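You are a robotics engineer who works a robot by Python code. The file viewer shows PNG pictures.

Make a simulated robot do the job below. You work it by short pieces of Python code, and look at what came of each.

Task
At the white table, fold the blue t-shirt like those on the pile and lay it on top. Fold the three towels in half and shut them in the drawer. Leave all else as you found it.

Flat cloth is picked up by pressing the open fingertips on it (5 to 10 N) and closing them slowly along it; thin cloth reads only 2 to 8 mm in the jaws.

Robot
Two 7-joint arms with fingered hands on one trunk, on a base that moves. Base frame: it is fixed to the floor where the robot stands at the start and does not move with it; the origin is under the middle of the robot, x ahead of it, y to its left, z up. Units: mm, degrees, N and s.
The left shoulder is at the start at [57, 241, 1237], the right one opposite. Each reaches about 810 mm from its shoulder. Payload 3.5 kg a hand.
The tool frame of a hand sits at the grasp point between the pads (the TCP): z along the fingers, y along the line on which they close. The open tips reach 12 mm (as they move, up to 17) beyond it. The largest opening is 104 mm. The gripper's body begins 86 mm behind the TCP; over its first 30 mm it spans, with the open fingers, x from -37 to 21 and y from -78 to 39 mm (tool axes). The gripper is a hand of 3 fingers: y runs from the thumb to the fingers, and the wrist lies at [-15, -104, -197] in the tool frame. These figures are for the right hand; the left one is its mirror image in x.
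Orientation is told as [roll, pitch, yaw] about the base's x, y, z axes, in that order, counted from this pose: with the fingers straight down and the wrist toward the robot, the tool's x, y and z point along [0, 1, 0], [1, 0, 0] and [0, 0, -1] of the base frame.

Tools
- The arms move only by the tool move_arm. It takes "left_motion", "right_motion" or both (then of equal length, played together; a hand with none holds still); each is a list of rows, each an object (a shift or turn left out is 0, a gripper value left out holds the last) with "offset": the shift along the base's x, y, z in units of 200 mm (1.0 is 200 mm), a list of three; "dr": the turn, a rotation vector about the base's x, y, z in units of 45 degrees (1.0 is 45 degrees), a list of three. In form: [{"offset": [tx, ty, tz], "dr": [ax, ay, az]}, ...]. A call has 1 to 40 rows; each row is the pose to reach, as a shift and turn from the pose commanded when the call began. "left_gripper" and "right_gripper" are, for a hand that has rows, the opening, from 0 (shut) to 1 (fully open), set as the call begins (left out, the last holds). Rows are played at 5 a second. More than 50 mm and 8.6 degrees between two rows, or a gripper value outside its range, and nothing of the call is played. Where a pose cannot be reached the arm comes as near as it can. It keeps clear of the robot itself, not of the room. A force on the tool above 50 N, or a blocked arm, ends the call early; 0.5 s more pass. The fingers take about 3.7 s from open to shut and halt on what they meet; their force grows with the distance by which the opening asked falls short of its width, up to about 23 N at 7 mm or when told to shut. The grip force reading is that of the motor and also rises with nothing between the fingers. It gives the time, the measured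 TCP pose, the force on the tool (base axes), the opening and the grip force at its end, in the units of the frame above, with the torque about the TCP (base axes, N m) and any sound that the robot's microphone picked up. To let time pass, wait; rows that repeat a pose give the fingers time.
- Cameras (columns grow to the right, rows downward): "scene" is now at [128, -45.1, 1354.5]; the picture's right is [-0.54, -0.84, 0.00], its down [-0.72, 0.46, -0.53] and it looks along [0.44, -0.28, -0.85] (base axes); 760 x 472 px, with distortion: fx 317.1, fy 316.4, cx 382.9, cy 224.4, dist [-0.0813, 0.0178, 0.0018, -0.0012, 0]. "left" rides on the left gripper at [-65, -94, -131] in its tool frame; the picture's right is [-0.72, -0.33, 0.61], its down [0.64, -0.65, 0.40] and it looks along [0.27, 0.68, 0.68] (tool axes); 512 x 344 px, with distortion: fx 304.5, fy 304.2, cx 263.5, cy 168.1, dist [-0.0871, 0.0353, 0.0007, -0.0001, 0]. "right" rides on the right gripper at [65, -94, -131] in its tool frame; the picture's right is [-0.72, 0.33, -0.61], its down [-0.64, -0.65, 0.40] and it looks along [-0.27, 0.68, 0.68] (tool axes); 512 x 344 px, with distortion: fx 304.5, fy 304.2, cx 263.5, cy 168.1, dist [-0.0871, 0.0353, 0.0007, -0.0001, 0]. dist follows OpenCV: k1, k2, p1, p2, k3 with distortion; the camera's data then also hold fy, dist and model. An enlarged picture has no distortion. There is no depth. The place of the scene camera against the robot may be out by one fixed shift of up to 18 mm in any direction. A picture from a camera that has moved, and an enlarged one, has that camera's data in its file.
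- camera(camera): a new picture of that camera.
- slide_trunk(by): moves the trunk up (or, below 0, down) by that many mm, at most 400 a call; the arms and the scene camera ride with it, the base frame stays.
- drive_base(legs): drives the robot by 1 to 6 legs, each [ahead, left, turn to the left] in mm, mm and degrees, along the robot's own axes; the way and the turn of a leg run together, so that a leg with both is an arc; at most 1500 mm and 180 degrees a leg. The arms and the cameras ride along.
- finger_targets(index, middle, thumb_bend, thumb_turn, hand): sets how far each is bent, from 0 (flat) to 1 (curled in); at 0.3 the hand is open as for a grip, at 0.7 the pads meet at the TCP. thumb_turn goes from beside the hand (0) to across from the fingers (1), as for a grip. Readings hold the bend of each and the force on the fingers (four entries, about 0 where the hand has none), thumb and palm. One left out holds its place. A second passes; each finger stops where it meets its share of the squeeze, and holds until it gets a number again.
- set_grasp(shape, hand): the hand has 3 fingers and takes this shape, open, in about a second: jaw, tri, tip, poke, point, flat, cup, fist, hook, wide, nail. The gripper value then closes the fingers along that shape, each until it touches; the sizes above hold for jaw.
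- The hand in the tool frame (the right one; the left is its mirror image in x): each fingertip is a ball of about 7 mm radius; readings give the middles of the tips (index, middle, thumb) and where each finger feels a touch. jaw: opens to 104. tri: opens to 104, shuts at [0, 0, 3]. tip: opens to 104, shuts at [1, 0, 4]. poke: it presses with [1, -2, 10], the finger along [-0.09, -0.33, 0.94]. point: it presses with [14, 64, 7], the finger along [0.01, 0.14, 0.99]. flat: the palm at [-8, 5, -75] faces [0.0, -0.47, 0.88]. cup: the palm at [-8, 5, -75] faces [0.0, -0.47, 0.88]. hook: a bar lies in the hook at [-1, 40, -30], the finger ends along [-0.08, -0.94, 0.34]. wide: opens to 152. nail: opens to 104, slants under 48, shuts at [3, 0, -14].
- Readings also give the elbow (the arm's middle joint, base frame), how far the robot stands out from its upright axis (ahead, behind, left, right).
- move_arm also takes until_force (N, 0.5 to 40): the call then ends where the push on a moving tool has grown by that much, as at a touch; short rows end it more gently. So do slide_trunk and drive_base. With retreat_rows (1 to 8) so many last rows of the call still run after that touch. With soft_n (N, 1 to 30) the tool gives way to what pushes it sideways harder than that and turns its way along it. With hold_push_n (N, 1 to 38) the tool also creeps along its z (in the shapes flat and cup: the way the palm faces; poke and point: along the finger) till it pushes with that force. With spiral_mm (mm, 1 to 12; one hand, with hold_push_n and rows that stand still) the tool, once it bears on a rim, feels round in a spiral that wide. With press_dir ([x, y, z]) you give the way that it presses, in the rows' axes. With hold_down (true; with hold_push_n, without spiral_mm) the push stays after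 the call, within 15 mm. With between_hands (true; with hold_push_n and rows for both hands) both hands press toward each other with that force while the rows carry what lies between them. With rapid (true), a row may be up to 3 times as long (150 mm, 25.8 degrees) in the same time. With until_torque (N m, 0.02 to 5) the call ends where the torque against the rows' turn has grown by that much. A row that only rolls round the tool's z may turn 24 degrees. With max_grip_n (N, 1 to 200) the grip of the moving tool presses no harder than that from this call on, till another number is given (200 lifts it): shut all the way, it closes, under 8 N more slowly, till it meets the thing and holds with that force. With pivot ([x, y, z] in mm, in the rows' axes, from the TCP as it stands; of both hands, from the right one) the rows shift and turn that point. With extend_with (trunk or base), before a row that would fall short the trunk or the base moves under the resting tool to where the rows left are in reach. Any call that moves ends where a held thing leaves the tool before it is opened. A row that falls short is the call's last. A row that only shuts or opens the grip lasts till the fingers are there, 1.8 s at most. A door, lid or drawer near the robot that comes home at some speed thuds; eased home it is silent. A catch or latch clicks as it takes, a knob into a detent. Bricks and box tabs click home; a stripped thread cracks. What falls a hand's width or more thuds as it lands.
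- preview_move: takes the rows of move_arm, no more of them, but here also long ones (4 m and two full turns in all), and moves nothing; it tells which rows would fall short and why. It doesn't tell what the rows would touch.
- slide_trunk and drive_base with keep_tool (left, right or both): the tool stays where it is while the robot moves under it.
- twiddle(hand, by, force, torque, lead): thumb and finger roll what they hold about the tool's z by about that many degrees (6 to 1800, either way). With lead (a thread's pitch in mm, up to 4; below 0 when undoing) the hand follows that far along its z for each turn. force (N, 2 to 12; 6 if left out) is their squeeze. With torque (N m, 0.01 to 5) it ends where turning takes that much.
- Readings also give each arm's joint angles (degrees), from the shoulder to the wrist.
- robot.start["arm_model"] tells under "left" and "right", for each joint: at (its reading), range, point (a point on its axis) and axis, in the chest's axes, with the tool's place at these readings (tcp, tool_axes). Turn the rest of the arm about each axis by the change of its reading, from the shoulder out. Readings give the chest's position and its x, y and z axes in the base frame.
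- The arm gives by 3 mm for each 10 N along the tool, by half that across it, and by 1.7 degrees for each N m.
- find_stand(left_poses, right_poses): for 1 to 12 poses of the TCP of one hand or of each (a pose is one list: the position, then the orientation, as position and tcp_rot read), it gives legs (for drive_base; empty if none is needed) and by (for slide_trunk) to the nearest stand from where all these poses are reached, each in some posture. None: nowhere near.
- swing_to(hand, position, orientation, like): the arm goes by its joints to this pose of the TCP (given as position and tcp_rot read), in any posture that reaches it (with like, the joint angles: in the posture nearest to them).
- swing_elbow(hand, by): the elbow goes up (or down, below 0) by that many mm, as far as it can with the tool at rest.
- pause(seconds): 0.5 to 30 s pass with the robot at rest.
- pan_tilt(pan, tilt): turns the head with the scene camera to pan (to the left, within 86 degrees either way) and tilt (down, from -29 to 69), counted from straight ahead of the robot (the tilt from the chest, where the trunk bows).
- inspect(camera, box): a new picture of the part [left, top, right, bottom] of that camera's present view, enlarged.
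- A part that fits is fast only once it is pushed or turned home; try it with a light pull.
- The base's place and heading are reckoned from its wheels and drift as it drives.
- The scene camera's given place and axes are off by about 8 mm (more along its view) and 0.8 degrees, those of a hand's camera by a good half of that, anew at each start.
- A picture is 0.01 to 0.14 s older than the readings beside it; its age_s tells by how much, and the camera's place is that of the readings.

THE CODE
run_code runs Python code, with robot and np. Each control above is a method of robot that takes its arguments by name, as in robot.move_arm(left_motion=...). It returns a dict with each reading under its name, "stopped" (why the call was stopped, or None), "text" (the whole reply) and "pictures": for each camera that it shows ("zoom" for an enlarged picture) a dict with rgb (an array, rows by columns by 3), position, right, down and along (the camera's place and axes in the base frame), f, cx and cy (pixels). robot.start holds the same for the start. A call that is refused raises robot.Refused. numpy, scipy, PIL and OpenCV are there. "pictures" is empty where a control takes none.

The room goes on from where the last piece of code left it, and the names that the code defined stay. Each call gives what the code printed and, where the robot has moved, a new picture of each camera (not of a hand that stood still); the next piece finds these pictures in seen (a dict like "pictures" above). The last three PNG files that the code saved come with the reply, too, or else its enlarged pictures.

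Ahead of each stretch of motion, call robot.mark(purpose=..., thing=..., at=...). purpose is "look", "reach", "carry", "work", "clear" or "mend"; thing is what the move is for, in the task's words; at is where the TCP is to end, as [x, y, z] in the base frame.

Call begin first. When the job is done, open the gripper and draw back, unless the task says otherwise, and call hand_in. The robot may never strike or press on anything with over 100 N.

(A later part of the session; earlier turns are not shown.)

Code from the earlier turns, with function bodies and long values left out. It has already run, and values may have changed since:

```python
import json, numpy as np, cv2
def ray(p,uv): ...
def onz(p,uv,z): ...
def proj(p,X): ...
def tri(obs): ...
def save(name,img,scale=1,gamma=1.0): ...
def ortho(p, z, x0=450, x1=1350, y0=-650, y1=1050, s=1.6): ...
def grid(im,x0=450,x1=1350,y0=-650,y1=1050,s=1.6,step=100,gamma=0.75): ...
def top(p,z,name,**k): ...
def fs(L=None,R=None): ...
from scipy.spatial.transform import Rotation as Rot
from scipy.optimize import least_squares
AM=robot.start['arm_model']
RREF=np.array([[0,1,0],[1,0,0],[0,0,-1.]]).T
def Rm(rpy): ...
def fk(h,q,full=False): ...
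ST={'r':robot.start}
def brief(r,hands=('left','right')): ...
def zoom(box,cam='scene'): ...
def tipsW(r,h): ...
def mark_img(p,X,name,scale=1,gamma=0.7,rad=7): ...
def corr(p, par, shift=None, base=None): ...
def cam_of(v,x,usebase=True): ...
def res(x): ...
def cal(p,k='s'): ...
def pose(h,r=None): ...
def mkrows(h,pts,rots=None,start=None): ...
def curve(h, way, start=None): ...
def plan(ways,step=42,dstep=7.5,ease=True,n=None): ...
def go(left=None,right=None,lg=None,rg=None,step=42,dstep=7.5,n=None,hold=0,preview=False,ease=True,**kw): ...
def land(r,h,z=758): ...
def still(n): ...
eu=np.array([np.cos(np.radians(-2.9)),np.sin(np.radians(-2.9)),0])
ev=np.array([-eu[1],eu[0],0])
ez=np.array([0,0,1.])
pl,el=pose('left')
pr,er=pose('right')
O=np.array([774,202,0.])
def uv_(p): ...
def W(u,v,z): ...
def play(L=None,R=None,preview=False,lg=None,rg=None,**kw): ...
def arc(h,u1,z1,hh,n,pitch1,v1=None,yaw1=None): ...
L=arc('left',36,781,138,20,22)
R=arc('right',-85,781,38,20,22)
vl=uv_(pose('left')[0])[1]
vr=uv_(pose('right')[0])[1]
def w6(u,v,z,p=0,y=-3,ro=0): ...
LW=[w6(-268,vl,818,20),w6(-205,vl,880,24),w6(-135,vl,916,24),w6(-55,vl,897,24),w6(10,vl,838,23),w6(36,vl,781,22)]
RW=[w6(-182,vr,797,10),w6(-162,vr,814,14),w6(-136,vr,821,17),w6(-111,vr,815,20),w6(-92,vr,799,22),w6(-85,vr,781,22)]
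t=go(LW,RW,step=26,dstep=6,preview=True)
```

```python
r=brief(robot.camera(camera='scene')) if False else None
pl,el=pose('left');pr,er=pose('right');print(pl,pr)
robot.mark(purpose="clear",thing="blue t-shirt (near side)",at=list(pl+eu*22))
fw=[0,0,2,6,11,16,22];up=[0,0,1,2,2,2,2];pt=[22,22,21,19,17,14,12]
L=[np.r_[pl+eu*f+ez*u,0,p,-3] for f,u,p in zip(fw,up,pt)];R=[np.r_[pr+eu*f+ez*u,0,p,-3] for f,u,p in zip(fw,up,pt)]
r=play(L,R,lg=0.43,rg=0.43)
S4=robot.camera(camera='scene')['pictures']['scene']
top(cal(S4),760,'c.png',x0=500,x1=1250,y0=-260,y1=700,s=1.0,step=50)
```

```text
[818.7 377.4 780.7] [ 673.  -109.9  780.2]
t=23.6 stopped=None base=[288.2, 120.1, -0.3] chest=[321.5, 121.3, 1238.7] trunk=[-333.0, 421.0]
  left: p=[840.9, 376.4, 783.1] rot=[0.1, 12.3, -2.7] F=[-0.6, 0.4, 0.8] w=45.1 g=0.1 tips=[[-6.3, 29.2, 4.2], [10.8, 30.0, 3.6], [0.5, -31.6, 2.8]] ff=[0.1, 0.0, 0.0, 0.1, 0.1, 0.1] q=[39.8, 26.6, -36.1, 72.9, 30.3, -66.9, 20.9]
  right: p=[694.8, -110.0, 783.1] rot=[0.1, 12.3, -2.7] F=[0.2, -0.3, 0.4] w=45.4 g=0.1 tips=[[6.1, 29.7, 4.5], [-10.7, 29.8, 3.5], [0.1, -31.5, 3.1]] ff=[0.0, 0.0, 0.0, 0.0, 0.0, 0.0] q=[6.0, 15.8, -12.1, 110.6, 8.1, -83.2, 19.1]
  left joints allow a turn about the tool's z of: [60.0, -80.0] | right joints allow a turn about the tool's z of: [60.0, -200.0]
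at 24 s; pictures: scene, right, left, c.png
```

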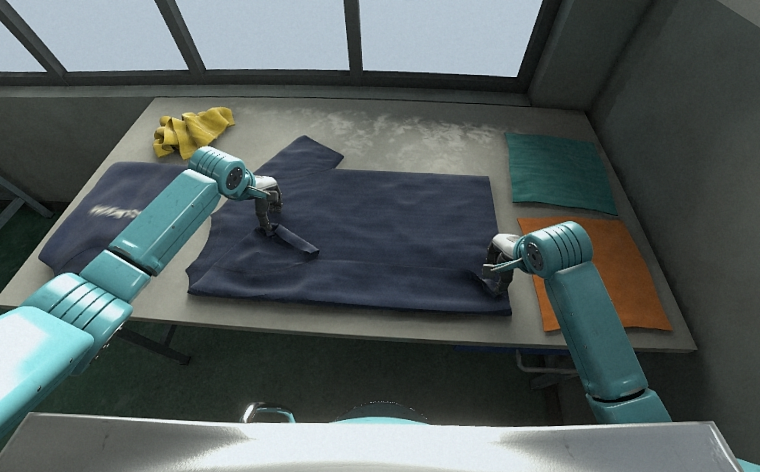

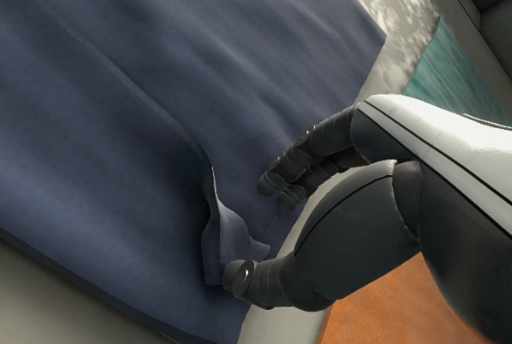

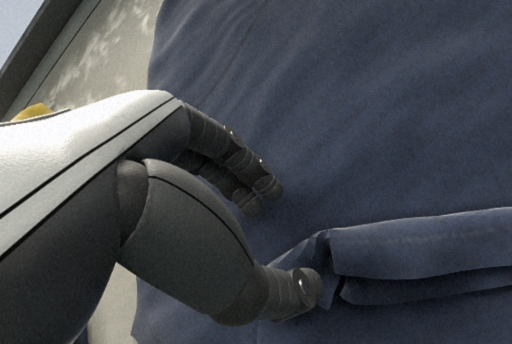

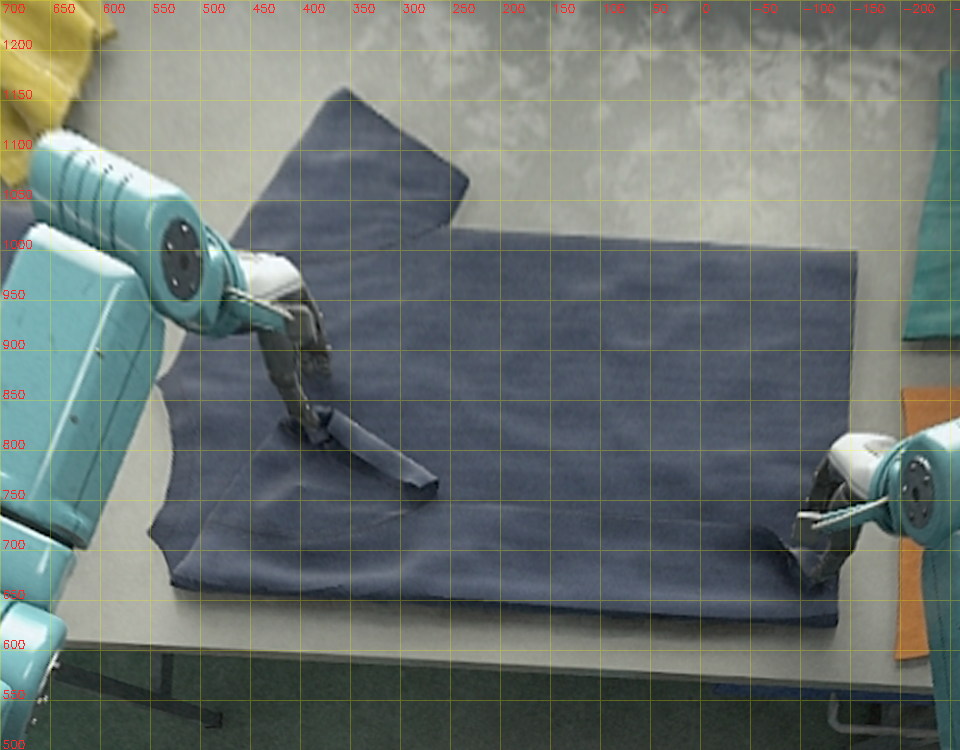

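```python
pl,el=pose('left');pr,er=pose('right')
def P6(p,ro=0,pi=0,ya=-3): return np.r_[np.array(p,float)[:3],ro,pi,ya]
def at(p,z): return np.array([p[0],p[1],z],float)
LW=[P6(at(pl+eu*12,781),pi=4),P6(at(pl+eu*40-ev*5,781),pi=-4),P6(at(pl+eu*62-ev*10,784),pi=-8),P6(at(pl+eu*75-ev*12,830),pi=-10)]
RW=[P6(at(pr+eu*12,780),pi=4),P6(at(pr+eu*40,780),pi=-4),P6(at(pr+eu*62,783),pi=-6),P6(at(pr+eu*85,830),pi=-6)]
t=go(LW,RW,step=16,dstep=6,preview=True)
if 'every row' in t:
    robot.mark(purpose="clear",thing="blue t-shirt (brush the near flap flat)",at=list(LW[-1][:3]))
    r=go(LW,RW,step=16,dstep=6)
    S4=robot.camera(camera='scene')['pictures']['scene']
    top(cal(S4),760,'c.png',x0=500,x1=1250,y0=-260,y1=700,s=1.0,step=50)
```

```text
9 rows: every row is in reach
left fingertips at the last pose, as now bent (base frame): [[945.0, 353.0, 831.0], [946.0, 370.0, 831.0], [885.0, 362.0, 821.0]]
right fingertips at the last pose, as now bent (base frame): [[810.0, -111.0, 829.0], [809.0, -128.0, 829.0], [749.0, -113.0, 823.0]]
t=25.9 stopped=None base=[288.2, 120.1, -0.3] chest=[321.5, 121.3, 1238.7] trunk=[-333.0, 421.0]
  left: p=[914.8, 361.0, 830.1] rot=[-0.1, -10.0, -3.0] F=[-0.4, 0.0, 0.8] w=45.1 g=0.1 tips=[[-6.3, 29.2, 4.2], [10.8, 30.0, 3.6], [0.5, -31.6, 2.8]] ff=[0.0, 0.0, 0.0, 0.0, 0.1, 0.0] q=[38.4, 24.7, -33.0, 75.4, 17.8, -49.4, 25.6]
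  right: p=[779.4, -114.3, 829.3] rot=[0.0, -6.2, -3.1] F=[0.2, 0.0, -0.1] w=45.4 g=0.1 tips=[[6.1, 29.7, 4.5], [-10.7, 29.8, 3.5], [0.1, -31.5, 3.1]] ff=[0.0, 0.0, 0.1, 0.0, 0.0, 0.1] q=[10.2, 14.9, -11.7, 109.0, 2.2, -68.7, 19.8]
  left joints allow a turn about the tool's z of: [70.0, -90.0] | right joints allow a turn about the tool's z of: [40.0, -210.0]
at 26 s; pictures: scene, right, left, c.png
```

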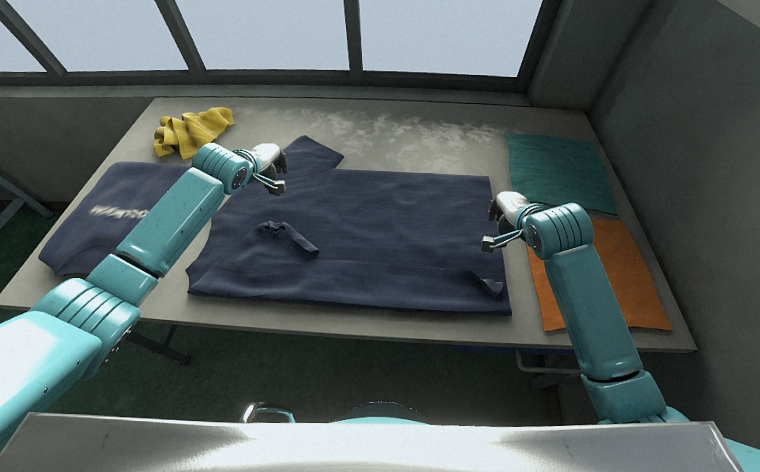

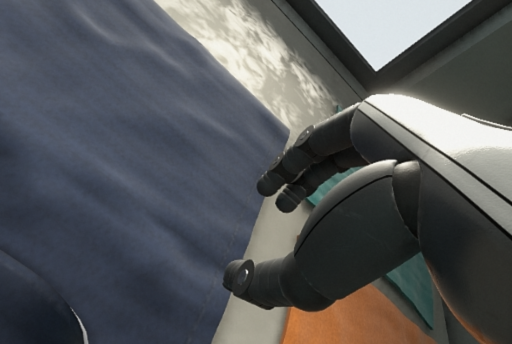

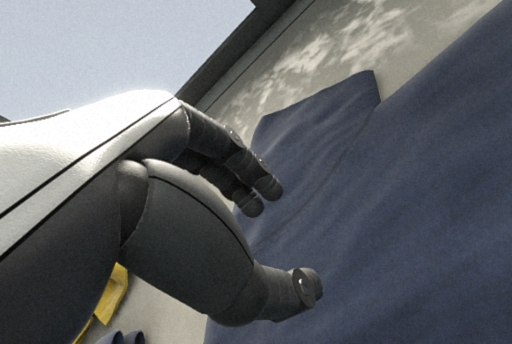

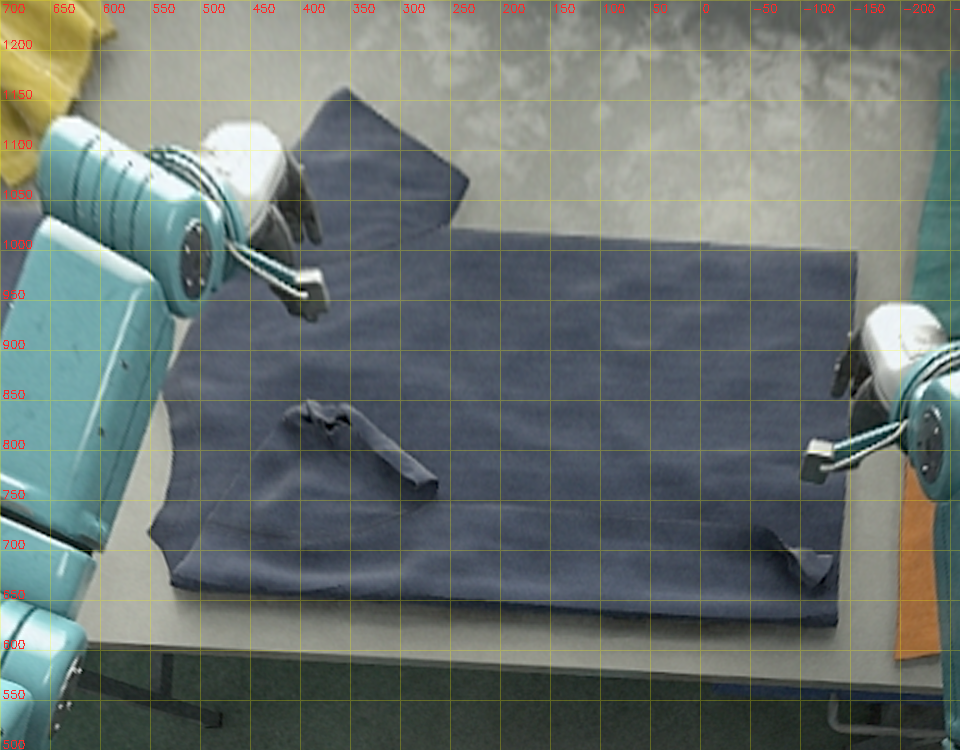

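```python
Za=zoom([235,200,345,272]);Zb=zoom([440,250,545,320])
save('a.png',Za['rgb'],1,0.6);save('b.png',Zb['rgb'],1,0.6)
print(tri([(cal(S4),(492,295)),(cal(S4),(492,296))]) if False else '')
print(fs([[1122,357,762,0,0,-3],[920,365,930,0,-15,-3],[760,375,785,0,-25,-3]],[[963,-133,762,0,0,-3],[900,-130,820,0,-15,-3],[850,-126,785,0,-25,-3]]))
```

```text
([[150.0, -75.0, 0.0], [0.0, 0.0, -15.0]], -100.0)
at 26 s; pictures: scene, a.png, b.png
```

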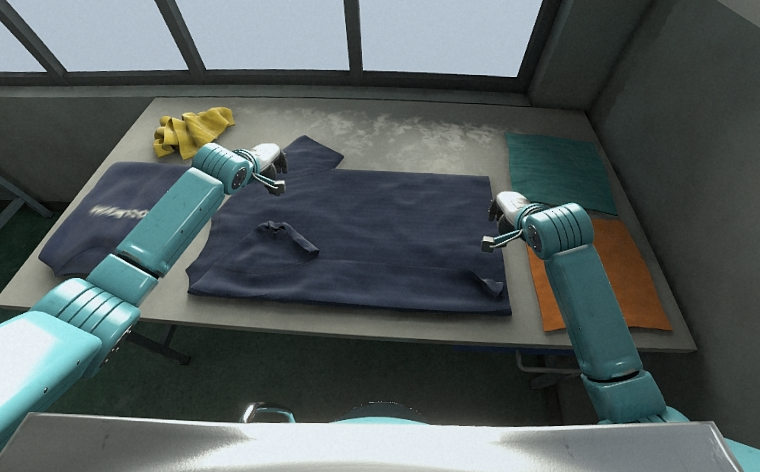

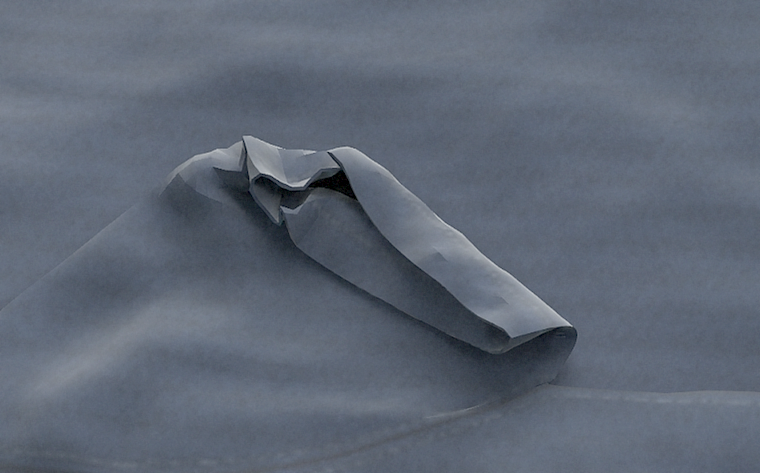

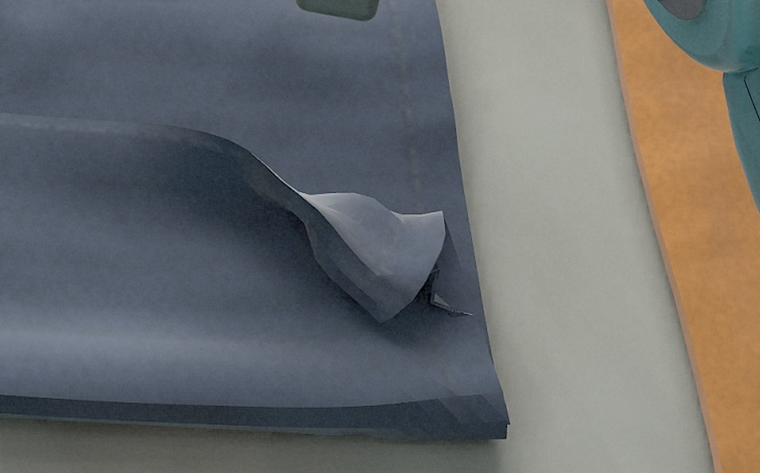

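```python
print('cuff',onz(cal(Za),[(278,222),(300,250),(400,305),(500,353),(577,330),(340,148)],772).tolist())
print('ear',onz(cal(Zb),[(385,322),(443,212),(240,145),(315,260)],772).tolist())
def by_tip(h,i,X,e):
    t=np.array(ST['r'][h+'_fingertips'][i]);return np.r_[np.array(X,float)-Rm(e)@RREF@t,e]
eL=[0,-20,-25];eR=[0,-20,-8]
LW=[by_tip('left',2,(800,358,825),[0,-16,-15]),by_tip('left',2,(768,362,795),eL),by_tip('left',2,(770,360,769),eL),by_tip('left',2,(810,337,768),eL),by_tip('left',2,(862,308,770),eL),by_tip('left',2,(885,305,825),[0,-15,-15])]
RW=[by_tip('right',2,(680,-100,820),[0,-16,-6]),by_tip('right',2,(645,-96,797),eR),by_tip('right',2,(647,-96,772),eR),by_tip('right',2,(685,-103,768),eR),by_tip('right',2,(738,-113,769),eR),by_tip('right',2,(770,-118,825),[0,-15,-5])]
t=go(LW,RW,step=22,dstep=6,preview=True)
if 'every row' in t:
    robot.mark(purpose="work",thing="blue t-shirt (smooth out the curled cuff and hem corner)",at=list(LW[-1][:3]))
    r=go(LW,RW,step=22,dstep=6)
    S4=robot.camera(camera='scene')['pictures']['scene']
    top(cal(S4),760,'c.png',x0=500,x1=1250,y0=-260,y1=700,s=1.0,step=50)
    Za=zoom([235,190,345,262]);Zb=zoom([440,250,545,320])
    save('a.png',Za['rgb'],1,0.6);save('b.png',Zb['rgb'],1,0.6)
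```

```text
cuff [[804.6, 367.3, 772.0], [793.1, 357.3, 772.0], [771.3, 318.9, 772.0], [752.9, 282.2, 772.0], [761.9, 257.5, 772.0], [836.2, 351.6, 772.0]]
ear [[653.4, -103.4, 772.0], [689.4, -128.5, 772.0], [712.1, -68.7, 772.0], [673.2, -85.7, 772.0]]
16 rows: every row is in reach
left fingertips at the last pose, as now bent (base frame): [[941.0, 283.0, 839.0], [946.0, 300.0, 839.0], [886.0, 304.0, 824.0]]
right fingertips at the last pose, as now bent (base frame): [[830.0, -118.0, 840.0], [828.0, -135.0, 840.0], [770.0, -119.0, 825.0]]
t=29.5 stopped=None base=[288.2, 120.1, -0.3] chest=[321.5, 121.4, 1238.8] trunk=[-333.0, 421.0]
  left: p=[914.5, 296.5, 835.2] rot=[0.0, -15.3, -15.0] F=[0.1, 0.1, 1.8] w=45.1 g=0.2 tips=[[-6.3, 29.2, 4.2], [10.8, 30.0, 3.6], [0.5, -31.6, 2.8]] ff=[0.0, 0.1, 0.0, 0.0, 0.1, 0.0] q=[39.8, 24.5, -40.6, 76.6, 21.8, -40.9, 21.5]
  right: p=[799.9, -121.2, 835.9] rot=[-0.1, -15.1, -5.2] F=[0.5, 0.1, 0.1] w=45.4 g=0.1 tips=[[6.1, 29.7, 4.5], [-10.7, 29.8, 3.5], [0.1, -31.5, 3.1]] ff=[0.1, 0.0, 0.1, 0.0, 0.0, 0.1] q=[9.6, 19.7, -16.3, 108.1, -3.9, -58.7, 30.6]
  left joints allow a turn about the tool's z of: [70.0, -110.0] | right joints allow a turn about the tool's z of: [40.0, -230.0]
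at 29 s; pictures: scene, right, left, c.png, a.png, b.png
```

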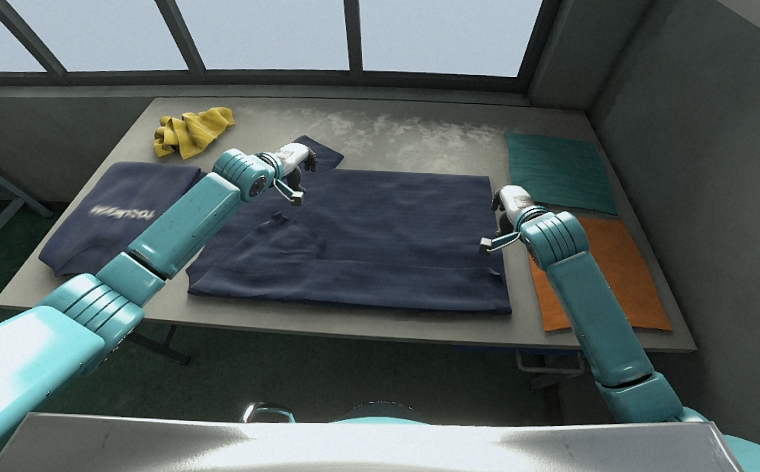

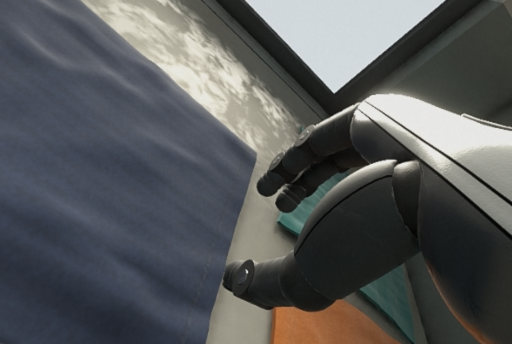

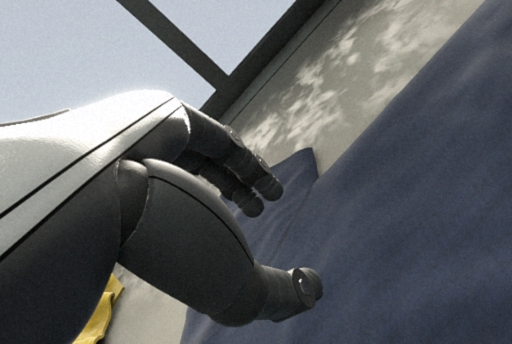

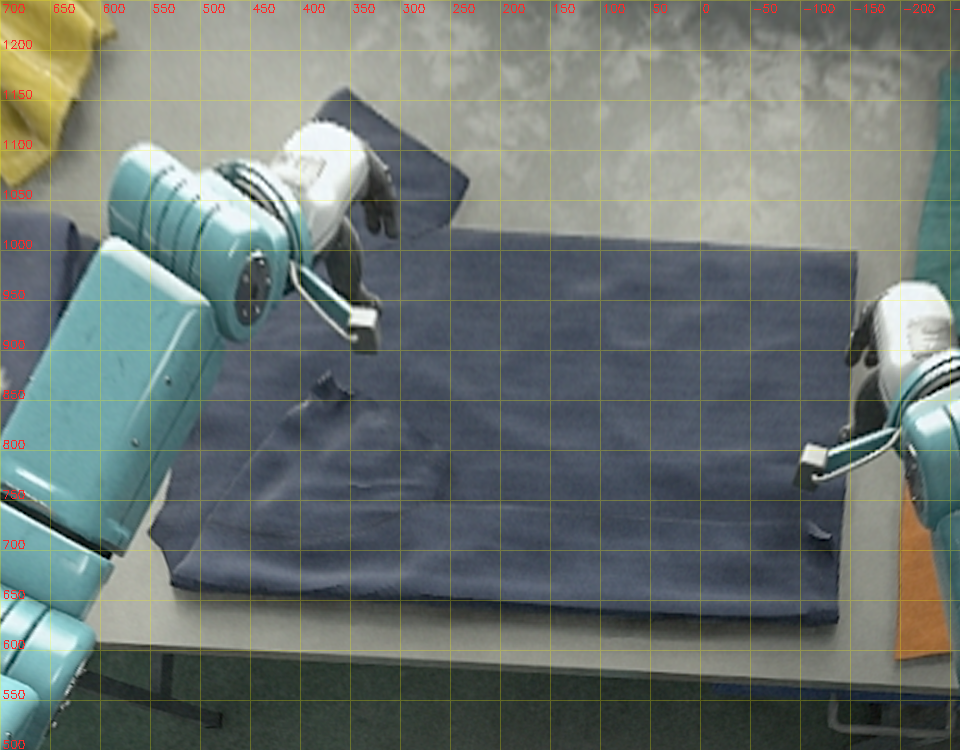

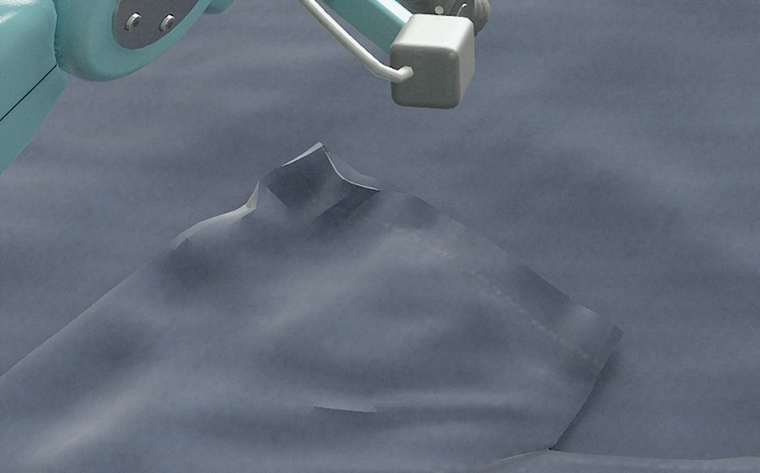

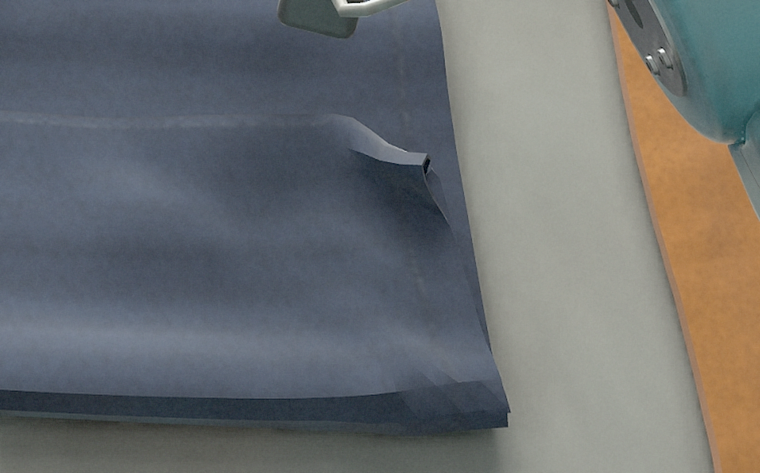

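```python
for q4 in (2,10,20,30,140,144):
    q=list(AM['left']['at']);q[3]=q4;_,_,pts=fk('left',q,True);print(q4,round(np.linalg.norm(pts[5]-pts[1]),1))
def chest_of(b,dz=0,dx=0,pitch=5.89):
    Rz=Rm([0,0,b[2]]);return np.array([b[0],b[1],0])+Rz@np.array([35+dx,0,1238.7+dz]),Rz@Rm([0,pitch,0])
def wrist(h,P): return np.array(P[:3])+Rm(P[3:])@RREF@np.array([15 if h=='left' else -15,-104.5,-197.3])
def sw(h,P,b,dz=0,dx=0):
    c,R=chest_of(b,dz,dx);s=c+R@np.array([20,240.5 if h=='left' else -240.5,0]);return round(float(np.linalg.norm(wrist(h,P)-s)))
def ik(h,P,b,dz=0,dx=0,q0=None,pitch=5.89):
    c,R=chest_of(b,dz,dx,pitch);Pt=R.T@(np.array(P[:3])-c);At=R.T@Rm(P[3:])@RREF
    lim=np.array(AM[h]['range']);q0=np.clip(np.array(q0 if q0 is not None else ST['r'][h+'_joint angles'],float),lim[:,0]+1,lim[:,1]-1)
    def f(q):
        p,A=fk(h,q);return np.r_[p-Pt,Rot.from_matrix(A@At.T).as_rotvec()*200,(q-q0)*0.01]
    s=least_squares(f,q0,bounds=(lim[:,0],lim[:,1]));p,A,pts=fk(h,s.x,True)
    return np.round(s.x),round(float(np.linalg.norm(s.fun[:6])),1),np.round(c+R@pts[3])
for b in ([450,120,0],[430,120,-12],[420,110,-15]):
    print(b,[sw('left',P,b) for P in([1112,350,762,0,0,-3],[905,360,925,0,-12,-3],[730,370,782,0,-22,-3])],[sw('right',P,b) for P in([961,-133,762,0,0,-3],[850,-127,782,0,-22,-3])])
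print(fs([[1112,350,762,0,0,-3],[905,360,925,0,-12,-3],[730,370,782,0,-22,-3]],[[961,-133,762,0,0,-3],[850,-127,782,0,-22,-3]]))
```

```text
2 580.9
10 582.8
20 581.2
30 575.1
140 253.2
144 234.9
[450, 120, 0] [575, 294, 318] [448, 356]
[430, 120, -12] [550, 271, 316] [505, 396]
[420, 110, -15] [550, 273, 319] [524, 410]
([[150.0, -75.0, 0.0]], -100.0)
at 29 s; pictures: scene
```

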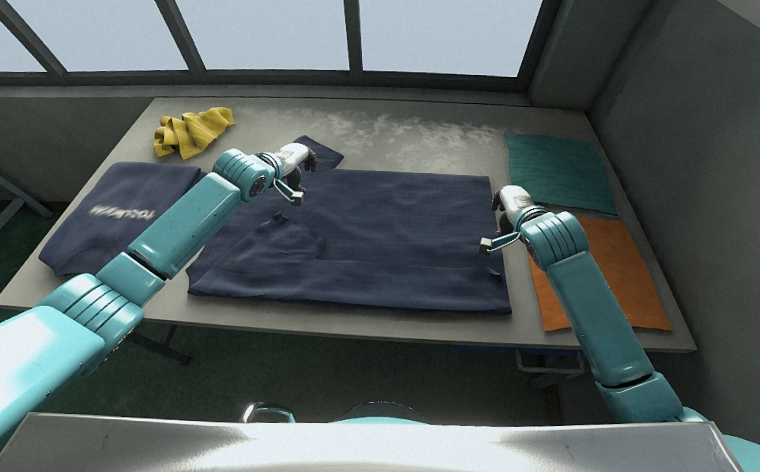

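```python
robot.mark(purpose="reach",thing="blue t-shirt (far sleeve and hem corner)",at=[1112,350,800])
r=brief(robot.drive_base(legs=[[137,12,-14]]))
LW=[[1108,348,800,0,0,-3]];RW=[[960,-132,800,0,0,-3]]
t=go(LW,RW,preview=True)
if 'every row' in t:
    r=go(LW,RW)
    S5=robot.camera(camera='scene')['pictures']['scene']
    top(cal(S5),757,'c.png',x0=500,x1=1250,y0=-260,y1=700,s=1.0,step=50)
    for h,k,nm in(('left','l','a.png'),('right','r','b.png')):
        mark_img(cal(r['pictures'][h],k),np.vstack([tipsW(r,h),land(r,h)]),nm,2)
```

```text
t=31.0 stopped=None base=[421.2, 116.8, -14.0] chest=[454.3, 107.9, 1238.8] trunk=[-333.0, 421.0]
  left: p=[1071.3, 136.5, 835.1] rot=[0.0, -15.3, -28.9] F=[0.1, 0.1, 0.7] w=45.1 g=0.0 tips=[[-6.3, 29.2, 4.2], [10.8, 30.0, 3.6], [0.5, -31.6, 2.8]] ff=[0.1, 0.0, 0.1, 0.0, 0.0, 0.0] q=[39.7, 24.6, -40.5, 76.8, 21.8, -40.9, 21.5]
  right: p=[860.4, -242.1, 835.9] rot=[0.0, -15.1, -19.1] F=[0.1, -0.1, 0.1] w=45.4 g=0.1 tips=[[6.1, 29.7, 4.5], [-10.7, 29.8, 3.5], [0.1, -31.5, 3.1]] ff=[0.1, 0.1, 0.1, 0.0, 0.0, 0.0] q=[9.6, 19.8, -16.3, 108.1, -3.9, -58.7, 30.6]
7 rows: every row is in reach
left fingertips at the last pose, as now bent (base frame): [[1137.0, 341.0, 796.0], [1138.0, 358.0, 796.0], [1077.0, 350.0, 797.0]]
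right fingertips at the last pose, as now bent (base frame): [[990.0, -127.0, 796.0], [989.0, -144.0, 796.0], [929.0, -130.0, 797.0]]
t=32.9 stopped=None base=[421.7, 116.8, -14.0] chest=[454.2, 107.9, 1238.9] trunk=[-333.0, 421.0]
  left: p=[1108.3, 348.1, 800.3] rot=[0.0, -0.2, -2.9] F=[-0.5, -0.1, 0.5] w=45.1 g=0.0 tips=[[-6.3, 29.2, 4.2], [10.8, 30.0, 3.6], [0.5, -31.6, 2.8]] ff=[0.1, 0.0, 0.1, 0.0, 0.0, 0.0] q=[42.6, 33.7, -31.7, 60.2, 30.5, -49.6, 22.7]
  right: p=[960.2, -132.1, 800.7] rot=[-0.1, 0.0, -2.9] F=[-0.3, -0.5, 0.3] w=45.4 g=0.0 tips=[[6.1, 29.7, 4.5], [-10.7, 29.8, 3.5], [0.1, -31.5, 3.1]] ff=[0.0, 0.0, 0.1, 0.0, 0.1, 0.1] q=[38.7, 10.0, -36.2, 73.0, 12.7, -60.7, 22.3]
  left joints allow a turn about the tool's z of: [40.0, -70.0] | right joints allow a turn about the tool's z of: [80.0, -70.0]
Traceback (most recent call last):
  File "code24", line 11, in <module>
    mark_img(cal(r['pictures'][h],k),np.vstack([tipsW(r,h),land(r,h)]),nm,2)
                 ~~~~~~~~~~~~~^^^
KeyError: 'left'
at 33 s; pictures: scene, right, left, c.png
```

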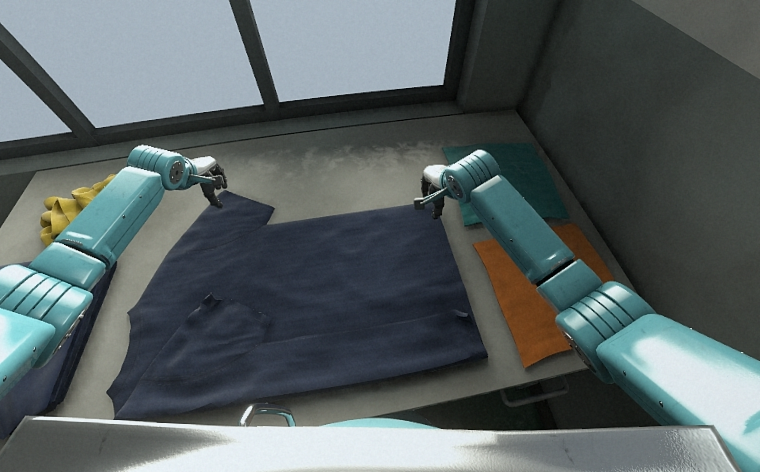

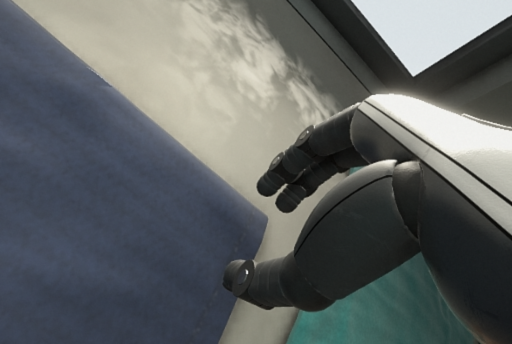

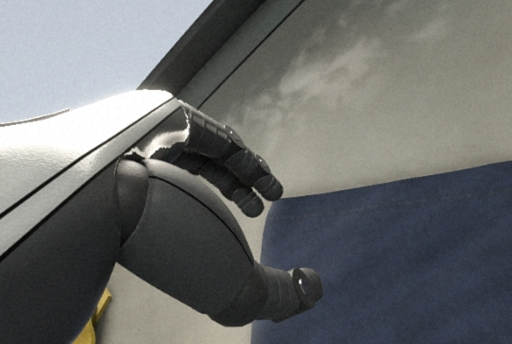

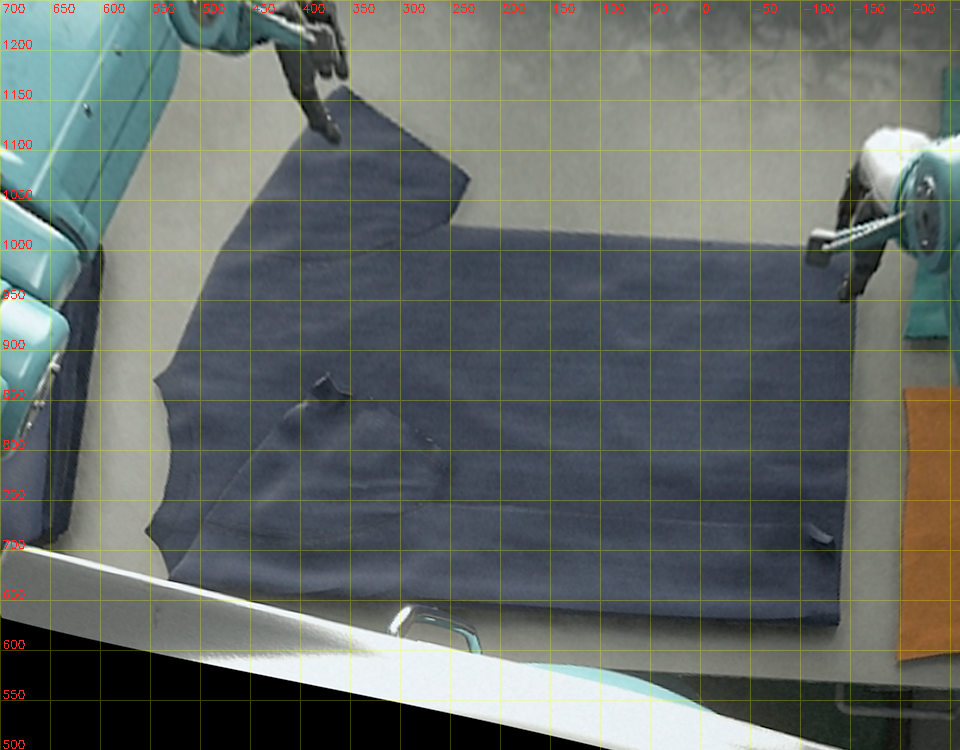

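```python
def cam(name): return robot.camera(camera=name)['pictures'][name]
def overlay(z=758,hands=('left','right')):
    r=ST['r']
    for h in hands:
        mark_img(cal(cam(h),h[0]),np.vstack([tipsW(r,h),land(r,h,z)]),h+'.png',2)
overlay()
```

```text
at 33 s; pictures: left.png, right.png
```

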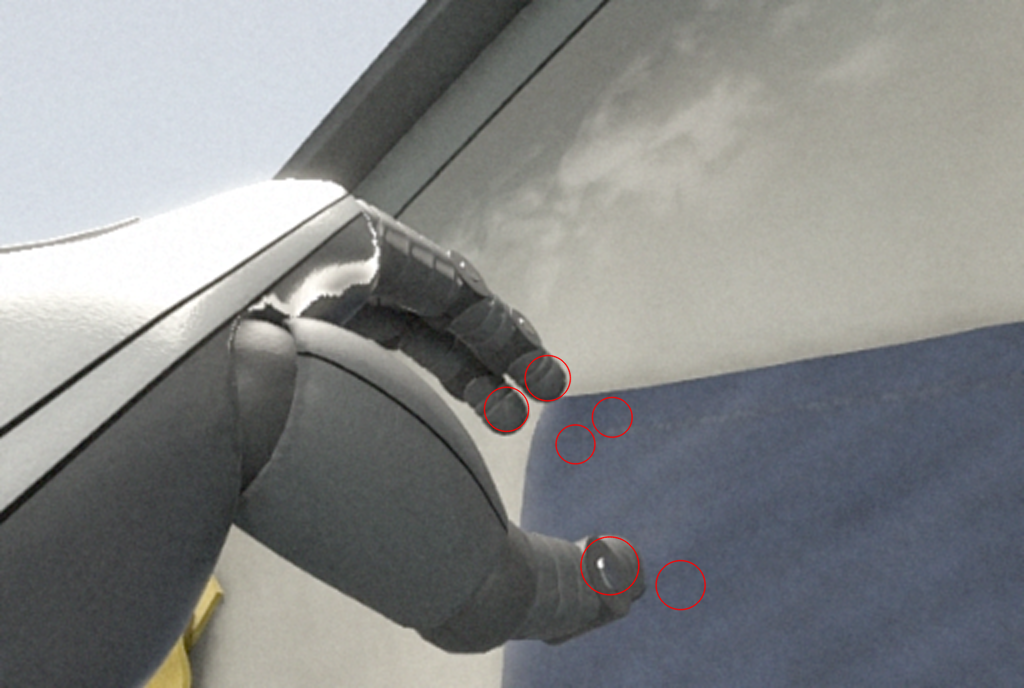

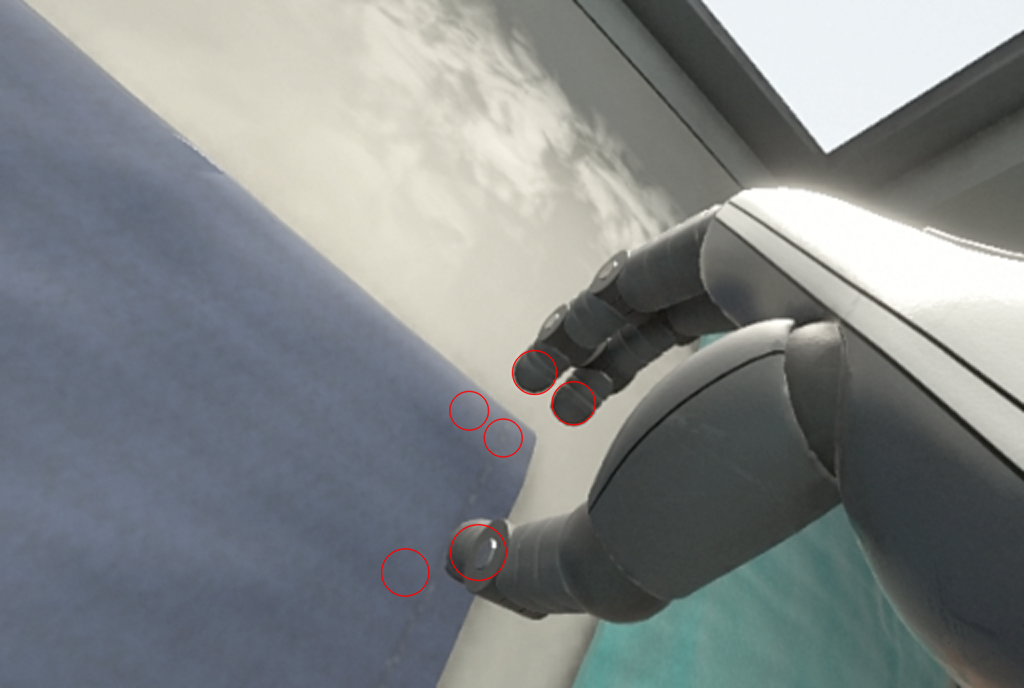

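```python
def press_pinch(hands,F=7,grip=12,npress=4,nclose=9,shift=None):
    a={h+'_motion':still(npress) for h in hands}
    r=brief(robot.move_arm(**a,hold_push_n=F),hands)
    for h in hands:
        if r[h+'_contact_force'][2]<F*0.55: print('NOT PRESSED',h); return r
    a={}
    for h in hands:
        if shift is None: a[h+'_motion']=still(nclose)
        else:
            s=np.array(shift[h] if isinstance(shift,dict) else shift,float)
            a[h+'_motion']=[{'offset':[float(v) for v in s*min(1,(i+1)/(nclose-1))/200]} for i in range(nclose)]
        a[h+'_gripper']=0
    return brief(robot.move_arm(**a,hold_push_n=F,max_grip_n=grip),hands)
robot.mark(purpose="reach",thing="blue t-shirt (far sleeve and hem corner)",at=[1110,349,763])
r=go([[1111,349,767,0,0,-3]],[[961,-133,767,0,0,-3]],step=20)
robot.mark(purpose="work",thing="blue t-shirt (pinch far side)",at=[1110,349,763])
r=press_pinch(('left','right'))
S5=cam('scene');top(cal(S5),757,'c.png',x0=500,x1=1250,y0=-260,y1=700,s=1.0,step=50)
```

```text
t=33.9 stopped=None base=[415.2, 119.6, -13.8] chest=[454.2, 108.0, 1238.9] trunk=[-333.0, 421.0]
  left: p=[1111.1, 348.6, 766.7] rot=[0.1, 0.4, -2.9] F=[-0.5, 0.1, 1.7] w=45.1 g=0.1 tips=[[-6.3, 29.2, 4.2], [10.8, 30.0, 3.6], [0.5, -31.6, 2.8]] ff=[0.0, 0.1, 0.0, 0.0, 0.1, 0.0] q=[44.2, 29.9, -32.5, 50.0, 31.0, -43.3, 19.1]
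  right: p=[960.5, -132.8, 766.9] rot=[-0.1, -0.1, -2.8] F=[-0.1, -0.2, 0.6] w=45.4 g=0.0 tips=[[6.1, 29.7, 4.5], [-10.7, 29.8, 3.5], [0.1, -31.5, 3.1]] ff=[0.0, 0.0, 0.0, 0.0, 0.1, 0.0] q=[38.1, 8.5, -36.7, 66.1, 11.7, -54.0, 21.8]
  left joints allow a turn about the tool's z of: [20.0, -60.0] | right joints allow a turn about the tool's z of: [70.0, -60.0]
t=35.2 stopped=None base=[415.2, 119.6, -13.8] chest=[453.2, 108.2, 1239.0] trunk=[-333.0, 421.0]
  left: p=[1111.0, 349.0, 763.1] rot=[0.1, 0.0, -2.9] F=[-0.9, 0.2, 5.0] w=45.1 g=0.1 tips=[[-5.7, 29.3, 3.7], [11.6, 28.9, 3.5], [0.5, -31.6, 2.8]] ff=[0.0, 0.0, 0.1, 0.0, 0.1, 0.1] q=[44.2, 29.5, -32.5, 48.8, 30.9, -42.1, 18.8]
  right: p=[961.5, -132.7, 763.0] rot=[-0.1, -0.2, -2.8] F=[-0.9, 0.3, 8.2] w=45.1 g=0.1 tips=[[5.8, 29.6, 4.3], [-11.1, 28.9, 3.7], [0.1, -31.5, 3.1]] ff=[0.0, 0.0, 0.0, 0.0, 0.0, 0.0] q=[38.4, 8.1, -36.7, 64.5, 11.7, -52.8, 21.6]
  left joints allow a turn about the tool's z of: [20.0, -50.0] | right joints allow a turn about the tool's z of: [70.0, -50.0]
t=39.4 stopped=None base=[415.2, 119.6, -13.8] chest=[453.0, 108.0, 1238.9] trunk=[-333.0, 421.0]
  left: p=[1111.1, 347.8, 763.2] rot=[0.0, 0.1, -2.9] F=[0.0, -1.0, 6.2] w=0.0 g=11.9 tips=[[-2.9, 2.8, 4.0], [10.9, 0.8, 3.8], [1.6, -10.5, 3.9]] ff=[0.1, 0.0, 0.0, 0.0, 0.0, 0.0] q=[44.4, 29.3, -32.5, 48.4, 31.1, -42.1, 18.6]
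  right: p=[961.6, -132.4, 763.9] rot=[-0.1, -0.3, -3.3] F=[-1.1, 0.5, 7.9] w=0.0 g=11.7 tips=[[6.0, 1.8, 4.3], [-11.3, 4.1, 5.2], [-1.4, -13.6, 3.6]] ff=[0.0, 0.1, 0.1, 0.1, 0.0, 0.0] q=[38.3, 8.0, -36.6, 64.7, 11.2, -53.1, 22.1]
  left joints allow a turn about the tool's z of: [20.0, -50.0] | right joints allow a turn about the tool's z of: [70.0, -60.0]
at 39 s; pictures: scene, right, left, c.png
```

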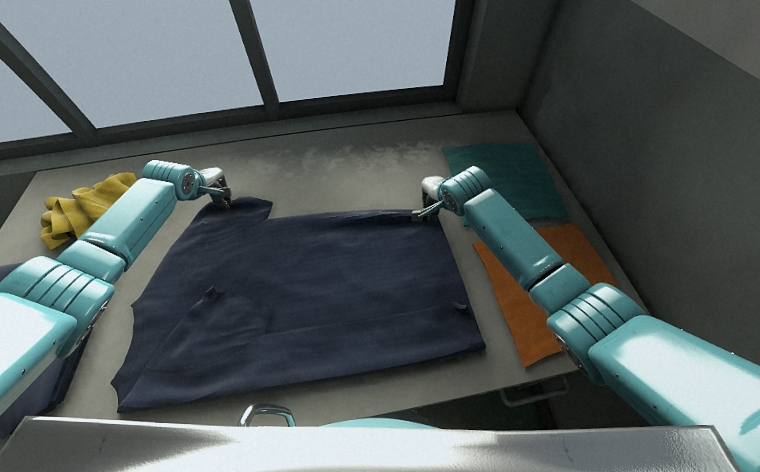

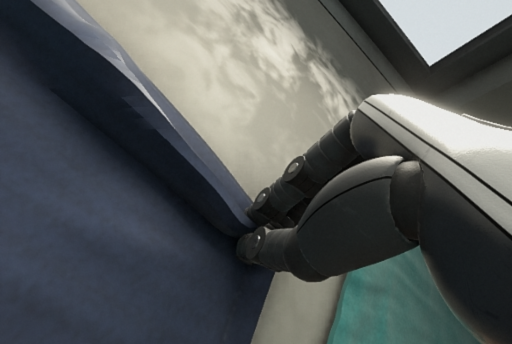

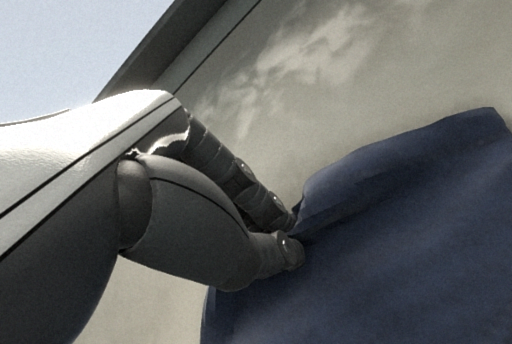

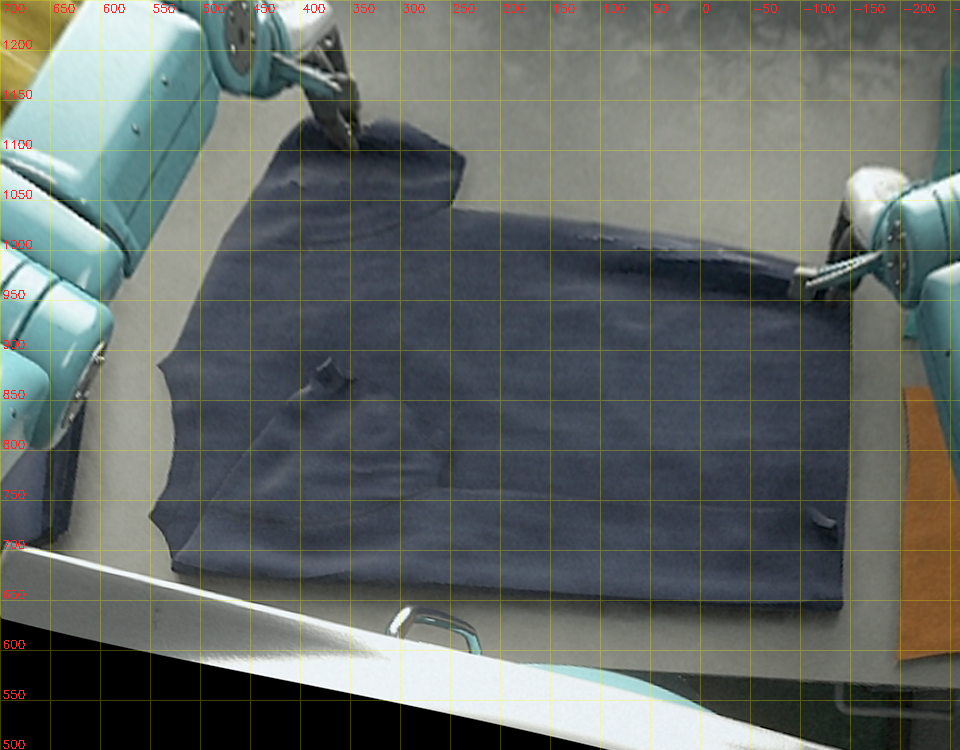

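```python
O=np.array([790,199,0.])
print(uv_(pose('left')[0]),uv_(pose('right')[0]))
L=arc('left',-26,787,140,20,-22,yaw1=-3);R=arc('right',98,781,38,20,-22,yaw1=-3)
t=play(L,R,preview=True)
if 'every row' in t:
    robot.mark(purpose="work",thing="blue t-shirt (fold far side)",at=list(L[-1,:3]))
    r=play(L,R)
    S5=cam('scene');top(cal(S5),760,'c.png',x0=500,x1=1250,y0=-260,y1=700,s=1.0,step=50)
```

```text
[313.16 164.85] [ 188.15 -322.29]
every row is in reach
left fingertips at the last pose, as now bent (base frame): [[776.0, 363.0, 780.0], [774.0, 377.0, 780.0], [763.0, 368.0, 775.0]]
right fingertips at the last pose, as now bent (base frame): [[874.0, -122.0, 774.0], [875.0, -139.0, 774.0], [860.0, -129.0, 769.0]]
t=43.9 stopped=None base=[415.2, 119.6, -13.8] chest=[454.2, 108.0, 1239.1] trunk=[-333.0, 421.0]
  left: p=[771.2, 365.4, 782.7] rot=[0.0, -21.6, -3.2] F=[-0.8, -0.6, 1.6] w=0.0 g=11.8 tips=[[-2.9, 2.8, 4.0], [10.9, 0.8, 3.8], [1.6, -10.5, 3.9]] ff=[0.0, 0.0, 0.1, 0.0, 0.0, 0.1] q=[-44.5, 31.3, -4.4, 124.4, -45.5, -31.2, 77.0]
  right: p=[871.0, -128.3, 777.3] rot=[0.3, -21.7, -3.0] F=[-0.1, 0.3, 0.6] w=0.0 g=12.1 tips=[[6.0, 1.8, 4.3], [-11.3, 4.1, 5.2], [-1.4, -13.6, 3.6]] ff=[0.1, 0.1, 0.0, 0.1, 0.0, 0.0] q=[8.4, 17.6, -31.3, 97.7, -13.6, -37.5, 36.1]
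  left joints allow a turn about the tool's z of: [80.0, -60.0] | right joints allow a turn about the tool's z of: [20.0, -60.0]
at 44 s; pictures: scene, right, left, c.png
```

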